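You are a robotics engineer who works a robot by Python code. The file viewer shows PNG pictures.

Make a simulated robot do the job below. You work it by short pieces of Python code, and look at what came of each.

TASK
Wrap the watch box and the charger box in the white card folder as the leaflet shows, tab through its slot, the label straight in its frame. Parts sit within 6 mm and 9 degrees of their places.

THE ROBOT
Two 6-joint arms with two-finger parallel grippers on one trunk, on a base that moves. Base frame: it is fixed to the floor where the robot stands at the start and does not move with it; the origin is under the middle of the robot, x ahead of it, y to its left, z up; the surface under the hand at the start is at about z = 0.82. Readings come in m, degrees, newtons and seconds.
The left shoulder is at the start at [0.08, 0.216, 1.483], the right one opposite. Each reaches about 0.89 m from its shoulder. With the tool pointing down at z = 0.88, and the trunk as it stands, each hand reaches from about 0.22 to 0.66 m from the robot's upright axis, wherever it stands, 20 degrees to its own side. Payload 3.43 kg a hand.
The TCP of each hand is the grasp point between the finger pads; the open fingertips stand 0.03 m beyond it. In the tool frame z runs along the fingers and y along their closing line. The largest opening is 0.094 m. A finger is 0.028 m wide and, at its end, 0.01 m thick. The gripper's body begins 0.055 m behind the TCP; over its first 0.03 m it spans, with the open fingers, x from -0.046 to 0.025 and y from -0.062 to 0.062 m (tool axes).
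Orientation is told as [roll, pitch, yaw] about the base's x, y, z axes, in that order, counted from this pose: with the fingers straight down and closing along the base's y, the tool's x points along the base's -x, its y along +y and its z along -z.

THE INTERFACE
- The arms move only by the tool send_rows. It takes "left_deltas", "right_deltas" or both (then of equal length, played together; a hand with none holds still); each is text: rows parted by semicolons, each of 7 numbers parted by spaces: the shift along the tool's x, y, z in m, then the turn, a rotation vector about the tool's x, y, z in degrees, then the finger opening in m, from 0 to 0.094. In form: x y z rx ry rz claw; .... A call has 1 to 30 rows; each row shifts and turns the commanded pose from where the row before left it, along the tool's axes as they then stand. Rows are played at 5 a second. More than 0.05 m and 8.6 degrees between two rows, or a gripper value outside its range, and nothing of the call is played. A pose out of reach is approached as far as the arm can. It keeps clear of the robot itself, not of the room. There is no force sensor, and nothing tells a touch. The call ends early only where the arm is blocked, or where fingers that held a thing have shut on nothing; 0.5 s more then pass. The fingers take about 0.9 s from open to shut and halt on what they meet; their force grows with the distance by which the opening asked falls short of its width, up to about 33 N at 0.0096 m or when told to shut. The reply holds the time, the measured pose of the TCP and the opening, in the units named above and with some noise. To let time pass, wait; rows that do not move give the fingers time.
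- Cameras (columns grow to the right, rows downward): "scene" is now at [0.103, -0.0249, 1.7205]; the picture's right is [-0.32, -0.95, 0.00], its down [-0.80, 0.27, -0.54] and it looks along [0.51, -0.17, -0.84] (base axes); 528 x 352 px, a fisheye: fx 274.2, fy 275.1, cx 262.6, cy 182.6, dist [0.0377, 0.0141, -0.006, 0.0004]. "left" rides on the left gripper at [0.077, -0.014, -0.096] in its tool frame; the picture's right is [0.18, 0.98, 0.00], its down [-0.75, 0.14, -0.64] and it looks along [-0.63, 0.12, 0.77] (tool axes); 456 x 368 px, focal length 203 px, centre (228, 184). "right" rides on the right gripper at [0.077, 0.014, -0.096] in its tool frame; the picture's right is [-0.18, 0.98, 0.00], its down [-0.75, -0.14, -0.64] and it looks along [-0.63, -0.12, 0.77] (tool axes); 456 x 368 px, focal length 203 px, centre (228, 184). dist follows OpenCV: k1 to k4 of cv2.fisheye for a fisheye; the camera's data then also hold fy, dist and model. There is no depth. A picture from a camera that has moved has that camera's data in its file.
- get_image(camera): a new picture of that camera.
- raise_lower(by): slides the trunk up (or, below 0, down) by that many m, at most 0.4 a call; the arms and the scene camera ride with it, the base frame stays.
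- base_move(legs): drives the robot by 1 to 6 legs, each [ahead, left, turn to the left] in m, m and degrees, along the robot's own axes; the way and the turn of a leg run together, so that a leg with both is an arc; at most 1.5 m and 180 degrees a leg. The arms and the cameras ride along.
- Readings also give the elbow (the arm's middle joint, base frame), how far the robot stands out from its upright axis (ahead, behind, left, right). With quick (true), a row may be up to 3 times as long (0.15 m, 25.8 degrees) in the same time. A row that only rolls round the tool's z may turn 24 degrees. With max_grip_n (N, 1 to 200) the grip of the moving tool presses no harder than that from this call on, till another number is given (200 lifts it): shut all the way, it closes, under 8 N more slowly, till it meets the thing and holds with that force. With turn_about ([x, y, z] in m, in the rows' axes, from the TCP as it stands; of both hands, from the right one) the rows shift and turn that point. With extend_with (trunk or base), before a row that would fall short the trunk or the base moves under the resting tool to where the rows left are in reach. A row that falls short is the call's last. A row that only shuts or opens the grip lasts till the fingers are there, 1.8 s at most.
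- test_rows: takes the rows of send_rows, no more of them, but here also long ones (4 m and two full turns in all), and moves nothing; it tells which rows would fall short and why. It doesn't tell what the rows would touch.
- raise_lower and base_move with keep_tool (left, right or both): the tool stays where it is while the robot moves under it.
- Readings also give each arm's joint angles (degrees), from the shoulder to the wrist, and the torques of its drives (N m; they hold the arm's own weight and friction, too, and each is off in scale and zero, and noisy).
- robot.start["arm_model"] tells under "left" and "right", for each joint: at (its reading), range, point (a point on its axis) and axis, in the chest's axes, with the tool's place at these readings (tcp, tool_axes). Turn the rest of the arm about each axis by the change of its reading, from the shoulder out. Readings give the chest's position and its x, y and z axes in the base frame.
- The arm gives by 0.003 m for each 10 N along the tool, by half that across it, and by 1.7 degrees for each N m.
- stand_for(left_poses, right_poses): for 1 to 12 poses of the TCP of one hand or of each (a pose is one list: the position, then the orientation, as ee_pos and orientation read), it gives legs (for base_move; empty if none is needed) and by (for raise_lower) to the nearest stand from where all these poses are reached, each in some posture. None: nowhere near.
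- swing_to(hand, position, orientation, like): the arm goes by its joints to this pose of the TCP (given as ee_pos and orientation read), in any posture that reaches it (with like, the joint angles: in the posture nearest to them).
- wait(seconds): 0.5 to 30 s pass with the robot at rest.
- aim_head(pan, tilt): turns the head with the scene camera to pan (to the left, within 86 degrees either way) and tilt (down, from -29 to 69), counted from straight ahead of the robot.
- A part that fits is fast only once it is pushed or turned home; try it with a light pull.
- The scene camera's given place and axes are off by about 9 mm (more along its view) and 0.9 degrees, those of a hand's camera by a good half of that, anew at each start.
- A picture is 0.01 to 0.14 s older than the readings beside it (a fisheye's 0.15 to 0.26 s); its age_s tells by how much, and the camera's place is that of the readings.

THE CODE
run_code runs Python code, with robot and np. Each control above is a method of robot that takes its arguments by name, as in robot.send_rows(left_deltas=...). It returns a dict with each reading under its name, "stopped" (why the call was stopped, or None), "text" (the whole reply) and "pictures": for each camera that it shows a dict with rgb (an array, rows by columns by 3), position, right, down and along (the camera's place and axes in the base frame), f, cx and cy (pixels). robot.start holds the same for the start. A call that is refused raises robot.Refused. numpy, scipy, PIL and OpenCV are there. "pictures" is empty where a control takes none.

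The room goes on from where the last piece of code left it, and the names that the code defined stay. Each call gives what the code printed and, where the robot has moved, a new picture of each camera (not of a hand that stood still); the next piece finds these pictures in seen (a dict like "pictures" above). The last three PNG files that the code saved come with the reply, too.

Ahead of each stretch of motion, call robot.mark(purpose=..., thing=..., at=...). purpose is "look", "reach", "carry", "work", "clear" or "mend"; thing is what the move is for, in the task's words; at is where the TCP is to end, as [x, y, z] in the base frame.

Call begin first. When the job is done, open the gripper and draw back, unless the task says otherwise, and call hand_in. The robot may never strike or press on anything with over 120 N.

Request:
begin()

```text
The code runs in /workdir/runs/start0.
time: 0.0
left_ee_pos: [0.5596, 0.0733, 1.0348]
left_orientation: [-0.1, 0.0, 0.0]
left_finger_gap: 0.094
left_joint angles: [-16.5, 25.2, 0.0, 84.1, 0.0, -109.3, 16.5]
left_joint torques: [0.49, 17.47, 0.67, 6.29, 0.13, 0.02, -0.1]
left_elbow: [0.2621, 0.1618, 1.1715]
right_ee_pos: [0.5044, -0.3372, 1.0354]
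right_orientation: [-0.1, 0.0, 0.0]
right_finger_gap: 0.0938
right_joint angles: [15.9, 16.3, 0.0, 97.7, 0.0, -114.0, -15.9]
right_joint torques: [-0.17, 13.77, -0.11, 6.28, 0.04, 0.14, -0.12]
right_elbow: [0.2136, -0.2529, 1.1467]
trunk travel left (down, up): [-0.814, 0.026]
robot x, y, heading: [-0.0021, -0.003, -0.0]
stands out: [0.607, 0.332, 0.304, 0.399]
chest position: [0.0011, -0.0002, 1.4819]
chest axes: [[1.0, 0.0, -0.0002], [0.0, 1.0, 0.0001], [0.0002, -0.0001, 1.0]]
head pan, tilt: [-18.8, 57.2]
at 0 s; pictures: scene, right, left
```

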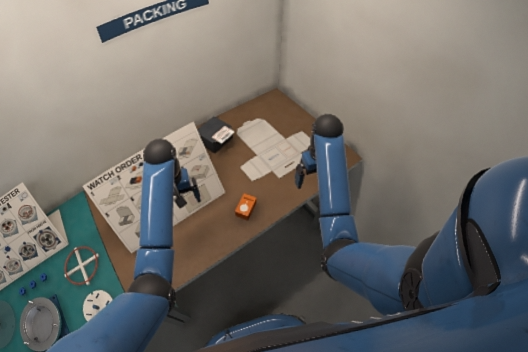

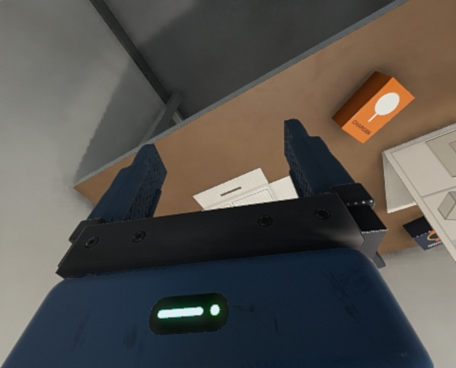

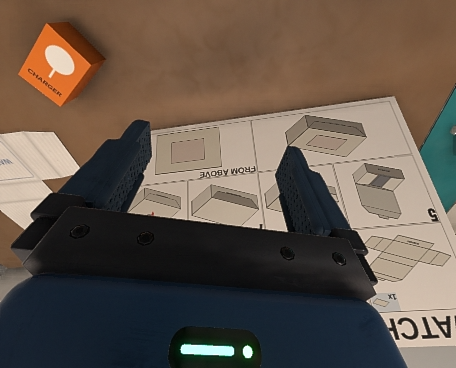

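```python
from PIL import Image
import cv2, json
print(robot.start.keys())
print({k:v for k,v in robot.start.items() if k not in('pictures','text')})
def save(p,name,scale=3,crop=None):
    a=p['rgb'] if isinstance(p,dict) else p
    if crop: a=a[crop[1]:crop[3],crop[0]:crop[2]]
    a=cv2.resize(np.ascontiguousarray(a),None,fx=scale,fy=scale,interpolation=cv2.INTER_CUBIC)
    Image.fromarray(a).save(name)
P=robot.start['pictures']
for k in P: print(k,{a:b for a,b in P[k].items() if a!='rgb'})
save(P['scene'],'s.png',5,(70,80,370,270))
save(P['left']['rgb'][::-1,::-1],'l.png',3)
save(P['right']['rgb'][::-1,::-1],'r.png',3)
```

```text
dict_keys(['stopped', 'text', 'time', 'left_ee_pos', 'left_orientation', 'left_finger_gap', 'left_joint angles', 'left_joint torques', 'left_elbow', 'right_ee_pos', 'right_orientation', 'right_finger_gap', 'right_joint angles', 'right_joint torques', 'right_elbow', 'trunk travel left (down, up)', 'robot x, y, heading', 'stands out', 'chest position', 'chest axes', 'head pan, tilt', 'pictures', 'arm_model'])
{'stopped': None, 'time': 0.0, 'left_ee_pos': [0.5596, 0.0733, 1.0348], 'left_orientation': [-0.1, 0.0, 0.0], 'left_finger_gap': 0.094, 'left_joint angles': [-16.5, 25.2, 0.0, 84.1, 0.0, -109.3, 16.5], 'left_joint torques': [0.49, 17.47, 0.67, 6.29, 0.13, 0.02, -0.1], 'left_elbow': [0.2621, 0.1618, 1.1715], 'right_ee_pos': [0.5044, -0.3372, 1.0354], 'right_orientation': [-0.1, 0.0, 0.0], 'right_finger_gap': 0.0938, 'right_joint angles': [15.9, 16.3, 0.0, 97.7, 0.0, -114.0, -15.9], 'right_joint torques': [-0.17, 13.77, -0.11, 6.28, 0.04, 0.14, -0.12], 'right_elbow': [0.2136, -0.2529, 1.1467], 'trunk travel left (down, up)': [-0.814, 0.026], 'robot x, y, heading': [-0.0021, -0.003, -0.0], 'stands out': [0.607, 0.332, 0.304, 0.399], 'chest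 position': [0.0011, -0.0002, 1.4819], 'chest axes': [[1.0, 0.0, -0.0002], [0.0, 1.0, 0.0001], [0.0002, -0.0001, 1.0]], 'head pan, tilt': [-18.8, 57.2], 'arm_model': {'left': {'at': [-16.52, 25.22, 0.0, 84.1, 0.0, -109.31, 16.52], 'range': [[-107.0, 107.0], [-66.0, 124.0], [0.0, 0.0], [2.0, 147.0], [-164.0, 164.0], [-115.0, 115.0], [-172.0, 172.0]], 'point': [[0.0796, 0.2157, 0.1021], [0.0796, 0.2157, 0.0002], [0.1241, 0.2025, -0.0981], [0.2599, 0.1623, -0.3119], [0.3635, 0.1315, -0.3132], [0.5589, 0.0736, -0.2417], [0.5589, 0.0736, -0.3117]], 'axis': [[-0.0002, 0.0001, 1.0], [-0.2844, -0.9587, 0.0], [0.0, 0.0, 0.0], [-0.2844, -0.9587, 0.0], [-0.9047, 0.2684, -0.331], [-0.2844, -0.9587, -0.0001], [-0.0003, 0.0, 1.0]], 'slides': [False, False, False, False, False, False, False], 'tcp': [0.559, 0.0736, -0.4467], 'tool_axes': [[-1.0, 0.0, -0.0003], [0.0, 1.0, 0.0], [0.0003, 0.0, -1.0]]}, 'right': {'at': [15.93, 16.31, 0.0, 97.7, 0.0, -114.01, -15.92], 'range': [[-107.0, 107.0], [-66.0, 124.0], [0.0, 0.0], [2.0, 147.0], [-164.0, 164.0], [-115.0, 115.0], [-172.0, 172.0]], 'point': [[0.0796, -0.2155, 0.1021], [0.0796, -0.2155, 0.0002], [0.109, -0.2239, -0.1041], [0.2117, -0.2532, -0.3372], [0.3155, -0.2828, -0.3296], [0.5051, -0.337, -0.2417], [0.5052, -0.337, -0.3117]], 'axis': [[0.0002, -0.0001, -1.0], [-0.2744, -0.9616, 0.0], [0.0, 0.0, 0.0], [-0.2744, -0.9616, 0.0], [0.8783, -0.2506, 0.4071], [-0.2744, -0.9616, 0.0001], [0.0002, -0.0001, -1.0]], 'slides': [False, False, False, False, False, False, False], 'tcp': [0.5052, -0.337, -0.4467], 'tool_axes': [[-1.0, 0.0, -0.0002], [0.0, 1.0, -0.0001], [0.0002, -0.0001, -1.0]]}}}
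scene {'position': array([ 0.103 , -0.0249,  1.7205]), 'right': array([-0.3224, -0.9466,  0.    ]), 'down': array([-0.796 ,  0.2711, -0.5411]), 'along': array([ 0.5122, -0.1745, -0.8409]), 'f': 274.2, 'cx': 262.6, 'cy': 182.6, 'fy': 275.1, 'dist': array([ 0.0377,  0.0141, -0.006 ,  0.0004]), 'model': 'fisheye', 'age_s': 0.232}
right {'position': array([ 0.4283, -0.3224,  1.1321]), 'right': array([ 1.843e-01,  9.829e-01, -1.000e-04]), 'down': array([ 0.7545, -0.1415,  0.6409]), 'along': array([ 0.6299, -0.1181, -0.7677]), 'f': 203.1, 'cx': 228.0, 'cy': 184.0, 'age_s': 0.037}
left {'position': array([0.482 , 0.0597, 1.1319]), 'right': array([-0.1831,  0.9831,  0.0019]), 'down': array([0.754 , 0.1391, 0.642 ]), 'along': array([ 0.6308,  0.1191, -0.7667]), 'f': 203.1, 'cx': 228.0, 'cy': 184.0, 'age_s': 0.023}
at 0 s; pictures: s.png, l.png, r.png
```

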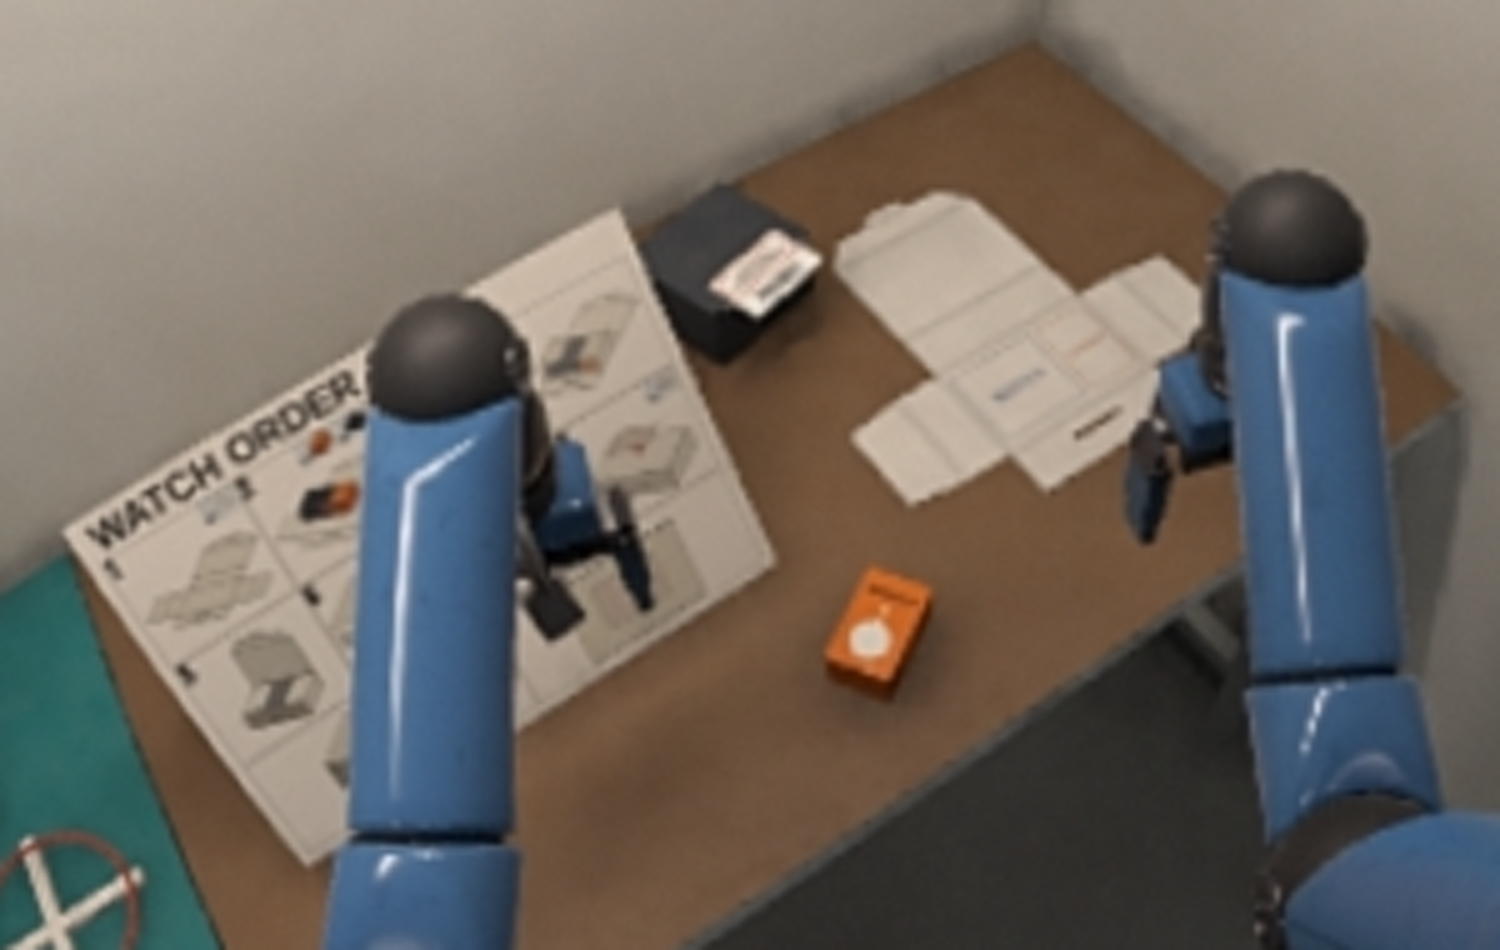

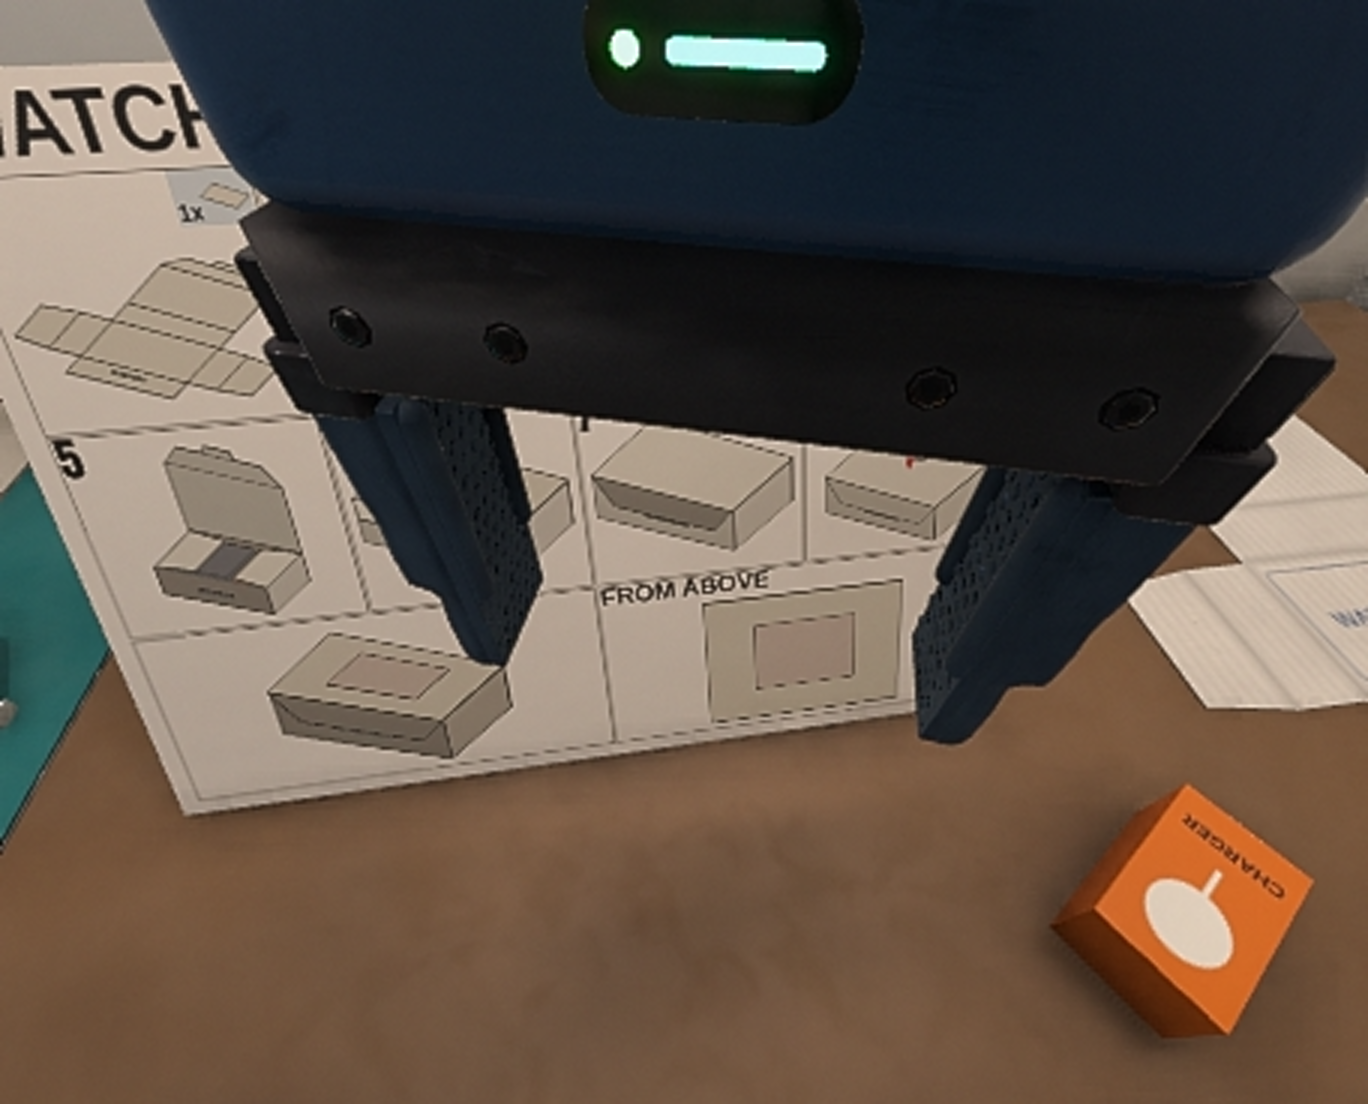

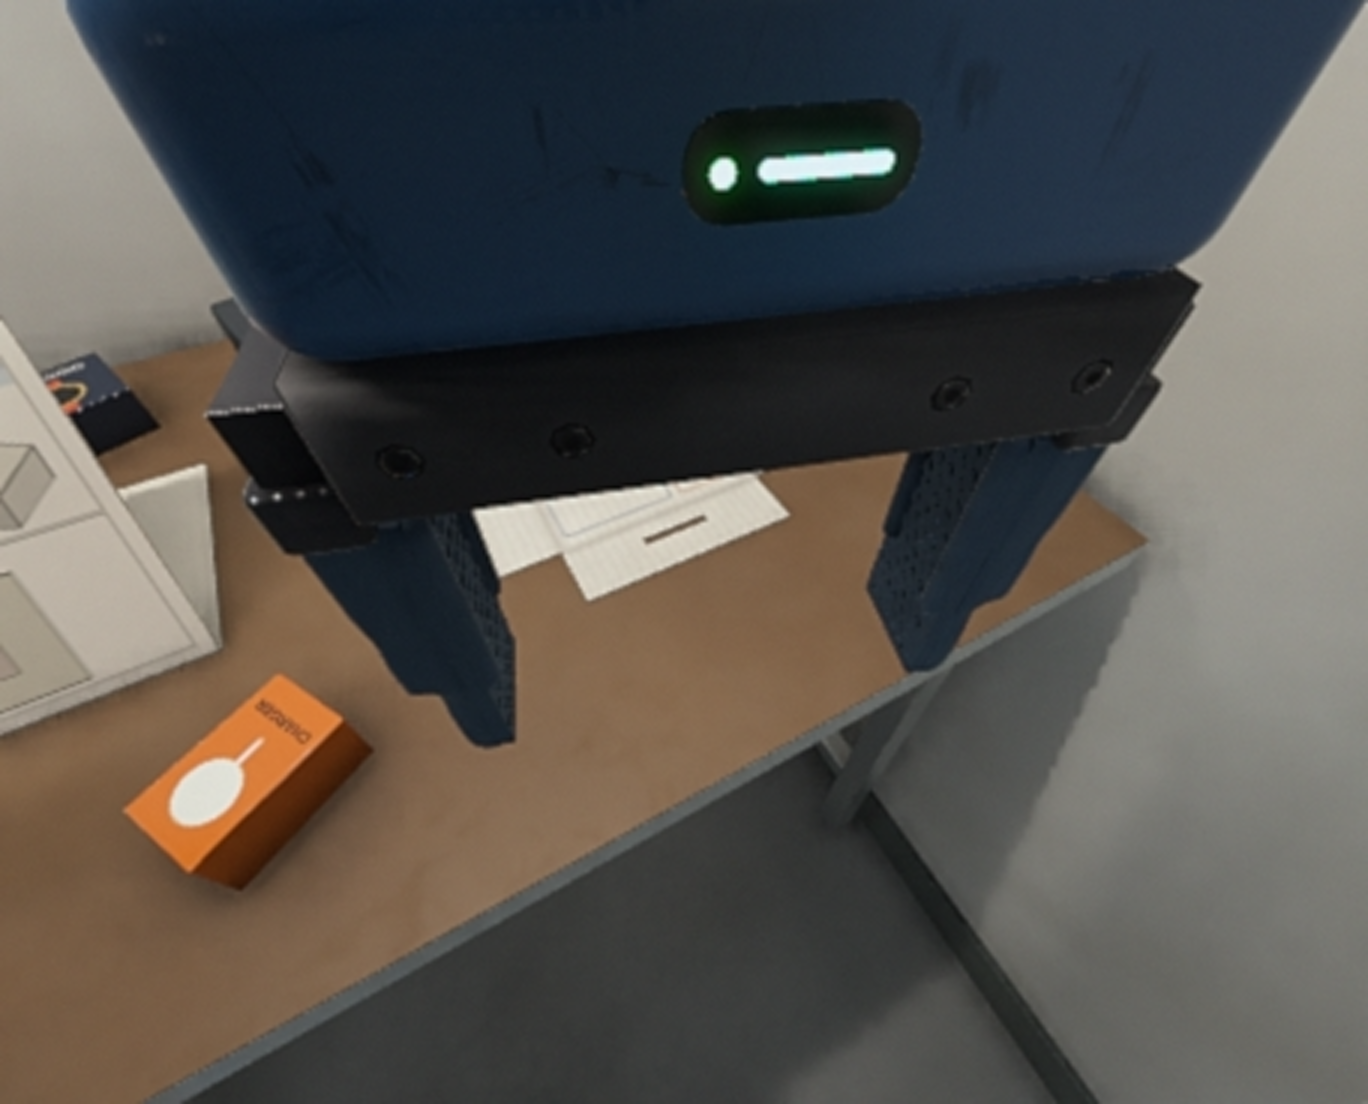

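```python
from scipy.spatial.transform import Rotation as Rot
def ray(p,u,v):
    if p.get('model')=='fisheye':
        K=np.array([[p['f'],0,p['cx']],[0,p['fy'],p['cy']],[0,0,1.]])
        x,y=cv2.fisheye.undistortPoints(np.array([[[u,v]]],float),K,np.array(p['dist'],float))[0,0]
    else:
        x=(u-p['cx'])/p['f']; y=(v-p['cy'])/p['f']
    d=np.array(p['along'])+x*np.array(p['right'])+y*np.array(p['down'])
    return np.array(p['position'],float),d/np.linalg.norm(d)
def hit(p,u,v,z):
    o,d=ray(p,u,v); return o+d*(z-o[2])/d[2]
def proj(p,X):
    X=np.atleast_2d(np.array(X,float))-np.array(p['position'])
    c=np.stack([X@np.array(p['right']),X@np.array(p['down']),X@np.array(p['along'])],-1)
    if p.get('model')=='fisheye':
        r=np.hypot(c[:,0],c[:,1]); th=np.arctan2(r,c[:,2]); k=p['dist']
        td=th*(1+k[0]*th**2+k[1]*th**4+k[2]*th**6+k[3]*th**8)
        s=td/np.maximum(r,1e-9)
        return np.stack([p['cx']+p['f']*c[:,0]*s,p['cy']+p['fy']*c[:,1]*s],-1)
    z=np.where(c[:,2]>1e-4,c[:,2],1e-4)
    return np.stack([p['cx']+p['f']*c[:,0]/z,p['cy']+p['f']*c[:,1]/z],-1)
def tri(obs):
    A=np.zeros((3,3));b=np.zeros(3)
    for p,u,v in obs:
        o,d=ray(p,u,v);M=np.eye(3)-np.outer(d,d);A+=M;b+=M@o
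    X=np.linalg.solve(A,b)
    return X,[np.round(proj(p,X)[0]-[u,v],1) for p,u,v in obs]
def avg(cam,n=6):
    ps=[robot.get_image(camera=cam) for i in range(n)]
    ps=[q['pictures'][cam] for q in ps]
    p=dict(ps[-1]); p['rgb']=np.mean([q['rgb'].astype(float) for q in ps],0).round().astype(np.uint8)
    for k in('position','right','down','along'): p[k]=np.mean([q[k] for q in ps],0)
    return p
def ortho(p,z,x0,x1,y0,y1,res=0.0005,name='o.png',grid=0.05):
    xs=np.arange(x1,x0,-res); ys=np.arange(y1,y0,-res)
    X,Y=np.meshgrid(xs,ys,indexing='ij')
    uv=proj(p,np.stack([X.ravel(),Y.ravel(),np.full(X.size,z)],-1)).reshape(X.shape+(2,)).astype(np.float32)
    im=cv2.remap(p['rgb'],uv[...,0],uv[...,1],cv2.INTER_CUBIC)
    if grid:
        for x in np.arange(np.ceil(x0/grid)*grid,x1,grid):
            r=int(round((x1-x)/res)); cv2.line(im,(0,r),(14,r),(0,255,0),1); cv2.putText(im,'%.2f'%x,(16,r+4),0,0.45,(0,255,0),1)
            for y in np.arange(np.ceil(y0/grid)*grid,y1,grid):
                c=int(round((y1-y)/res)); cv2.drawMarker(im,(c,r),(0,255,0),cv2.MARKER_CROSS,6,1)
        for y in np.arange(np.ceil(y0/grid)*grid,y1,grid):
            c=int(round((y1-y)/res)); cv2.putText(im,'%.2f'%y,(c-18,14),0,0.45,(0,255,0),1)
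    if name: Image.fromarray(im).save(name)
    return im
np.set_printoptions(precision=4,suppress=True,linewidth=160)
S0=avg('scene');L0=avg('left');R0=avg('right')
ortho(S0,0.82,0.35,1.1,-0.75,0.35,0.0008,'o.png')
ortho(S0,0.82,0.5,0.95,-0.55,-0.1,0.0004,'o2.png')
print(robot.get_image(camera='scene')['text'])
```

```text
taken
at 0 s; pictures: o.png, o2.png
```

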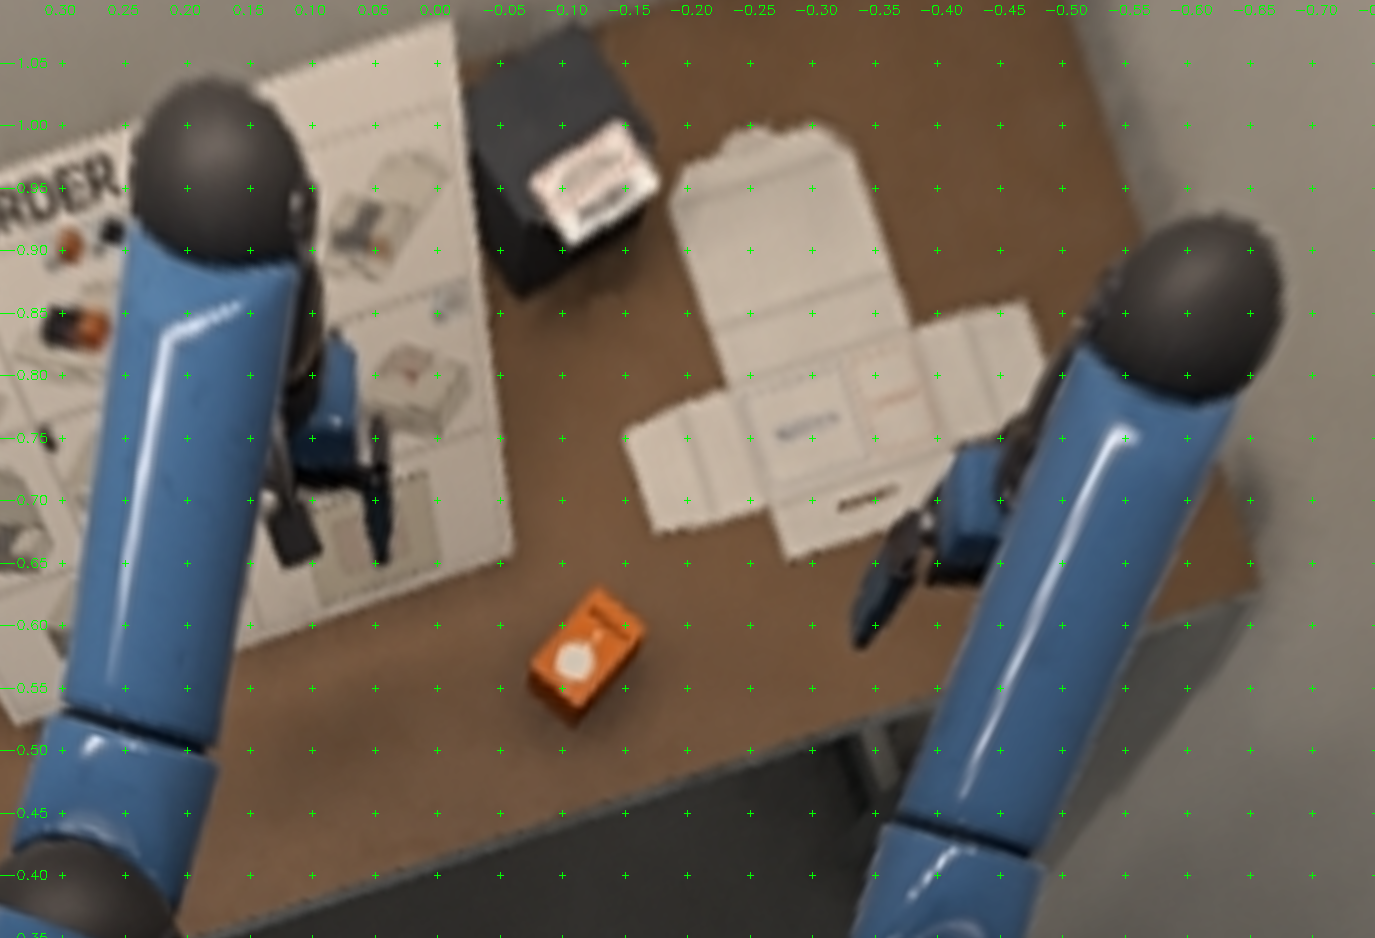

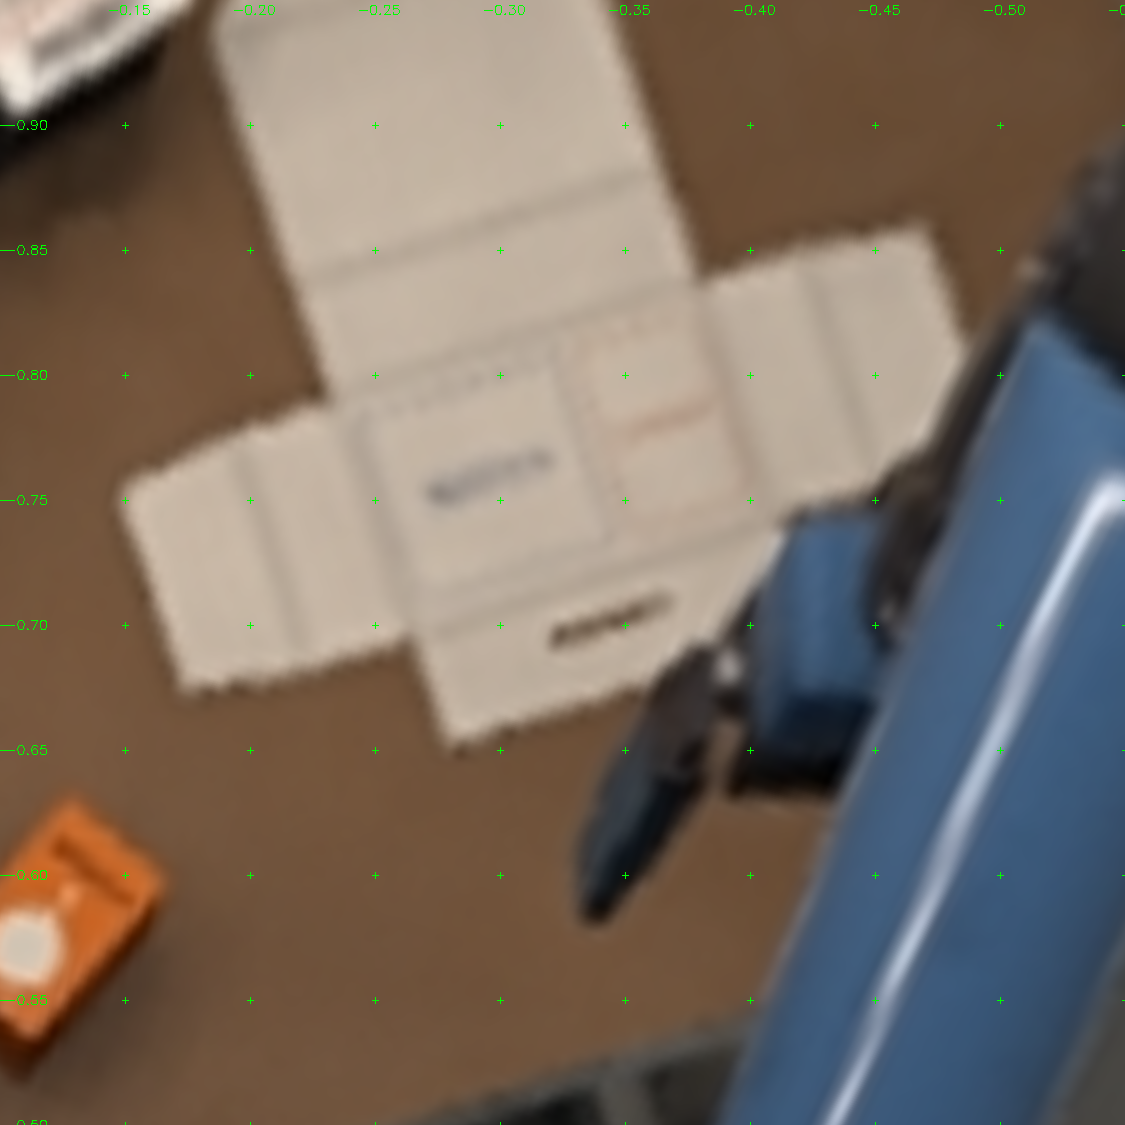

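```python
def fl(u,v,s=3): return (455.5-u/s+0.0,367.5-v/s+0.0)
for n,(u,v),z in [('watch bot R',(158,428),.82),('watch top R',(135,390),.86),('watch top back',(97,354),.86),('table corner',(1146,541),.82),('table edge',(150,1100),.82),('skirt1',(1060,1100),0),('skirt2',(858,815),0),('stand front R',(220,648),.82),('stand back R',(207,465),.82),('front flap L',(588,600),.82),('front flap R',(789,515),.82),('ch bot',(240,890),.82),('ch bot2',(373,748),.82)]:
    print(n,hit(R0,*fl(u,v),z))
print('L')
for n,(u,v),z in [('leaf BL',(186,815),.82),('ch bot',(1052,926),.82),('ch bot2',(1163,1037),.82),('flap',(1128,600),.82),('flap2',(1207,707),.82)]:
    print(n,hit(L0,*fl(u,v),z))
# charger top corners
for l,r in [((1188,786),(281,674)),((1313,881),(343,716)),((1228,1034),(190,872)),((1097,909),(124,810))]:
    print(tri([(L0,*fl(*l)),(R0,*fl(*r))]))
save(S0,'s.png',8,(78,115,230,260))
save(L0['rgb'][::-1,::-1],'l.png',5,(0,40,330,280))
save(R0['rgb'][::-1,::-1],'r.png',6,(0,80,280,260))
```

```text
watch bot R [0.8876 0.0193 0.82  ]
watch top R [0.88   0.0082 0.86  ]
watch top back [0.9376 0.0562 0.86  ]
table corner [ 0.6349 -0.68    0.82  ]
table edge [ 0.4539 -0.121   0.82  ]
skirt1 [ 0.2897 -0.8267  0.    ]
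skirt2 [ 0.6981 -0.6902  0.    ]
stand front R [ 0.6611 -0.0891  0.82  ]
stand back R [ 0.8333 -0.0327  0.82  ]
front flap L [ 0.6557 -0.3049  0.82  ]
front flap R [ 0.7025 -0.4498  0.82  ]
ch bot [ 0.5236 -0.1352  0.82  ]
ch bot2 [ 0.5815 -0.1858  0.82  ]
L
leaf BL [0.5281 0.3166 0.82  ]
ch bot [ 0.5563 -0.0912  0.82  ]
ch bot2 [ 0.5242 -0.1271  0.82  ]
flap [ 0.7495 -0.1726  0.82  ]
flap2 [ 0.6808 -0.1953  0.82  ]
(array([ 0.6169, -0.1473,  0.8509]), [array([ 0.1, -0.7]), array([-0. ,  0.6])])
(array([ 0.5848, -0.1836,  0.8528]), [array([-0., -0.]), array([ 0., -0.])])
(array([ 0.5251, -0.1317,  0.8512]), [array([ 0. , -0.1]), array([-0. ,  0.1])])
(array([ 0.5578, -0.0948,  0.8513]), [array([ 0.1, -0.5]), array([-0.1,  0.5])])
at 0 s; pictures: s.png, l.png, r.png
```

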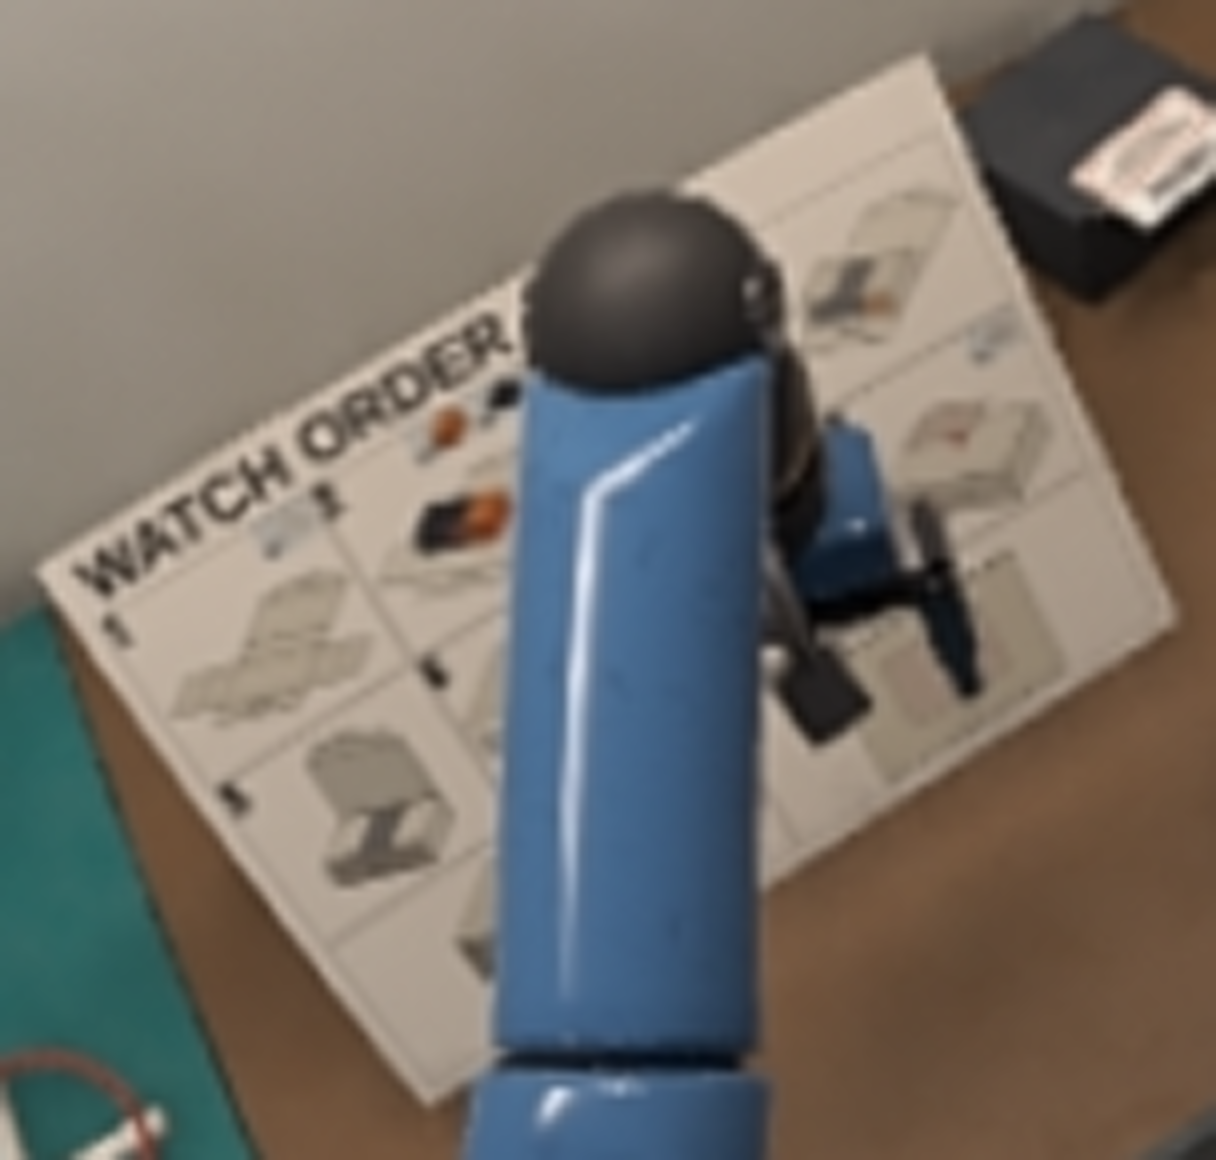

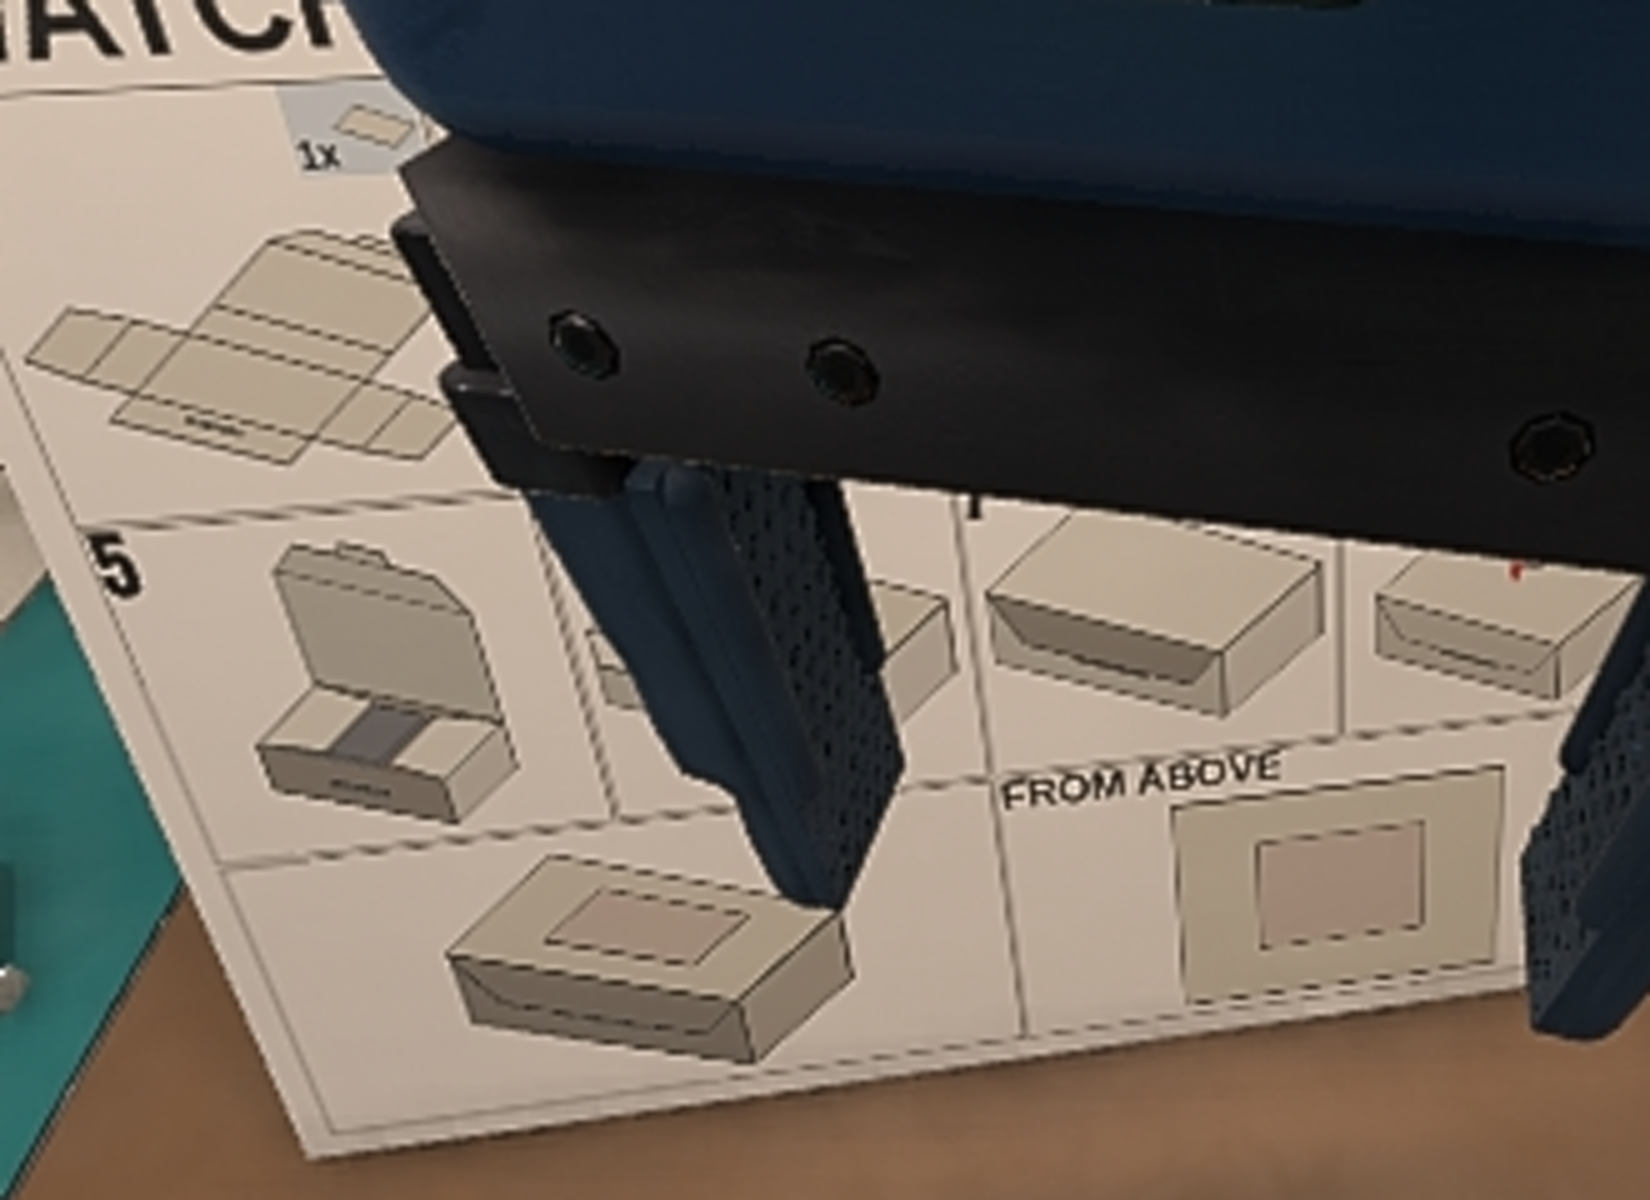

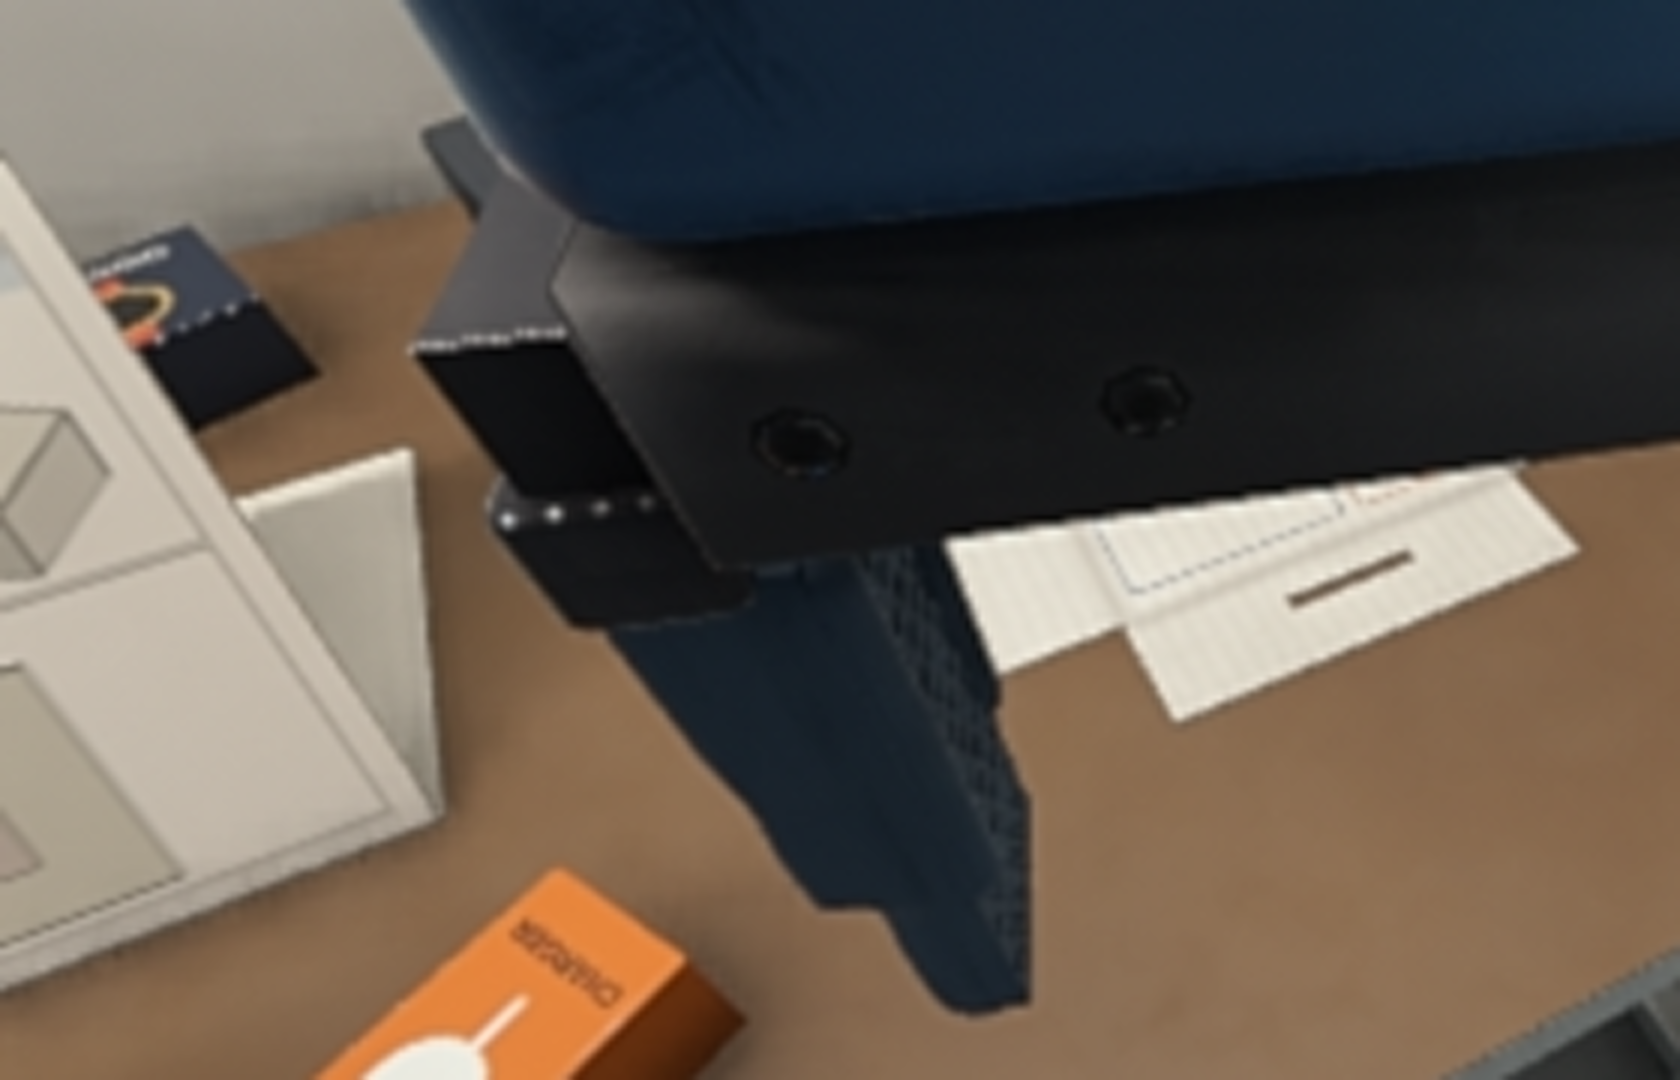

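```python
print(tri([(L0,*fl(1163,1037)),(R0,*fl(240,890))]))
TH=np.radians(17.9)
RT=Rot.from_euler('z',TH).as_matrix()
def toT(X): return np.array(X)@RT
def toB(X): return np.array(X)@RT.T
def hitplane(p,u,v,n,c):
    o,d=ray(p,u,v); return o+d*(c-o@n)/(d@n)
ZT=0.815
A=hit(R0,*fl(220,648),ZT); print(toT(A), toT(hit(R0,*fl(207,465),ZT+.004)), toT(hit(L0,*fl(186,815),ZT)))
E=hitplane(R0,*fl(0,317),RT[:,1],toT(A)[1]); print(toT(E))
d=toT(E)-toT(A); print(np.degrees(np.arctan2(d[2],d[0])))
save(S0,'s.png',6,(170,80,380,240))
save(S0,'s2.png',3)
```

```text
(array([ 0.5253, -0.1312,  0.8133]), [array([0. , 0.2]), array([ 0.1, -0.2])])
[ 0.6064 -0.2855  0.815 ] [ 0.7844 -0.2868  0.819 ] [0.6018 0.1427 0.815 ]
[ 0.6941 -0.2855  0.9836]
62.50964857878459
at 0 s; pictures: s.png, s2.png
```

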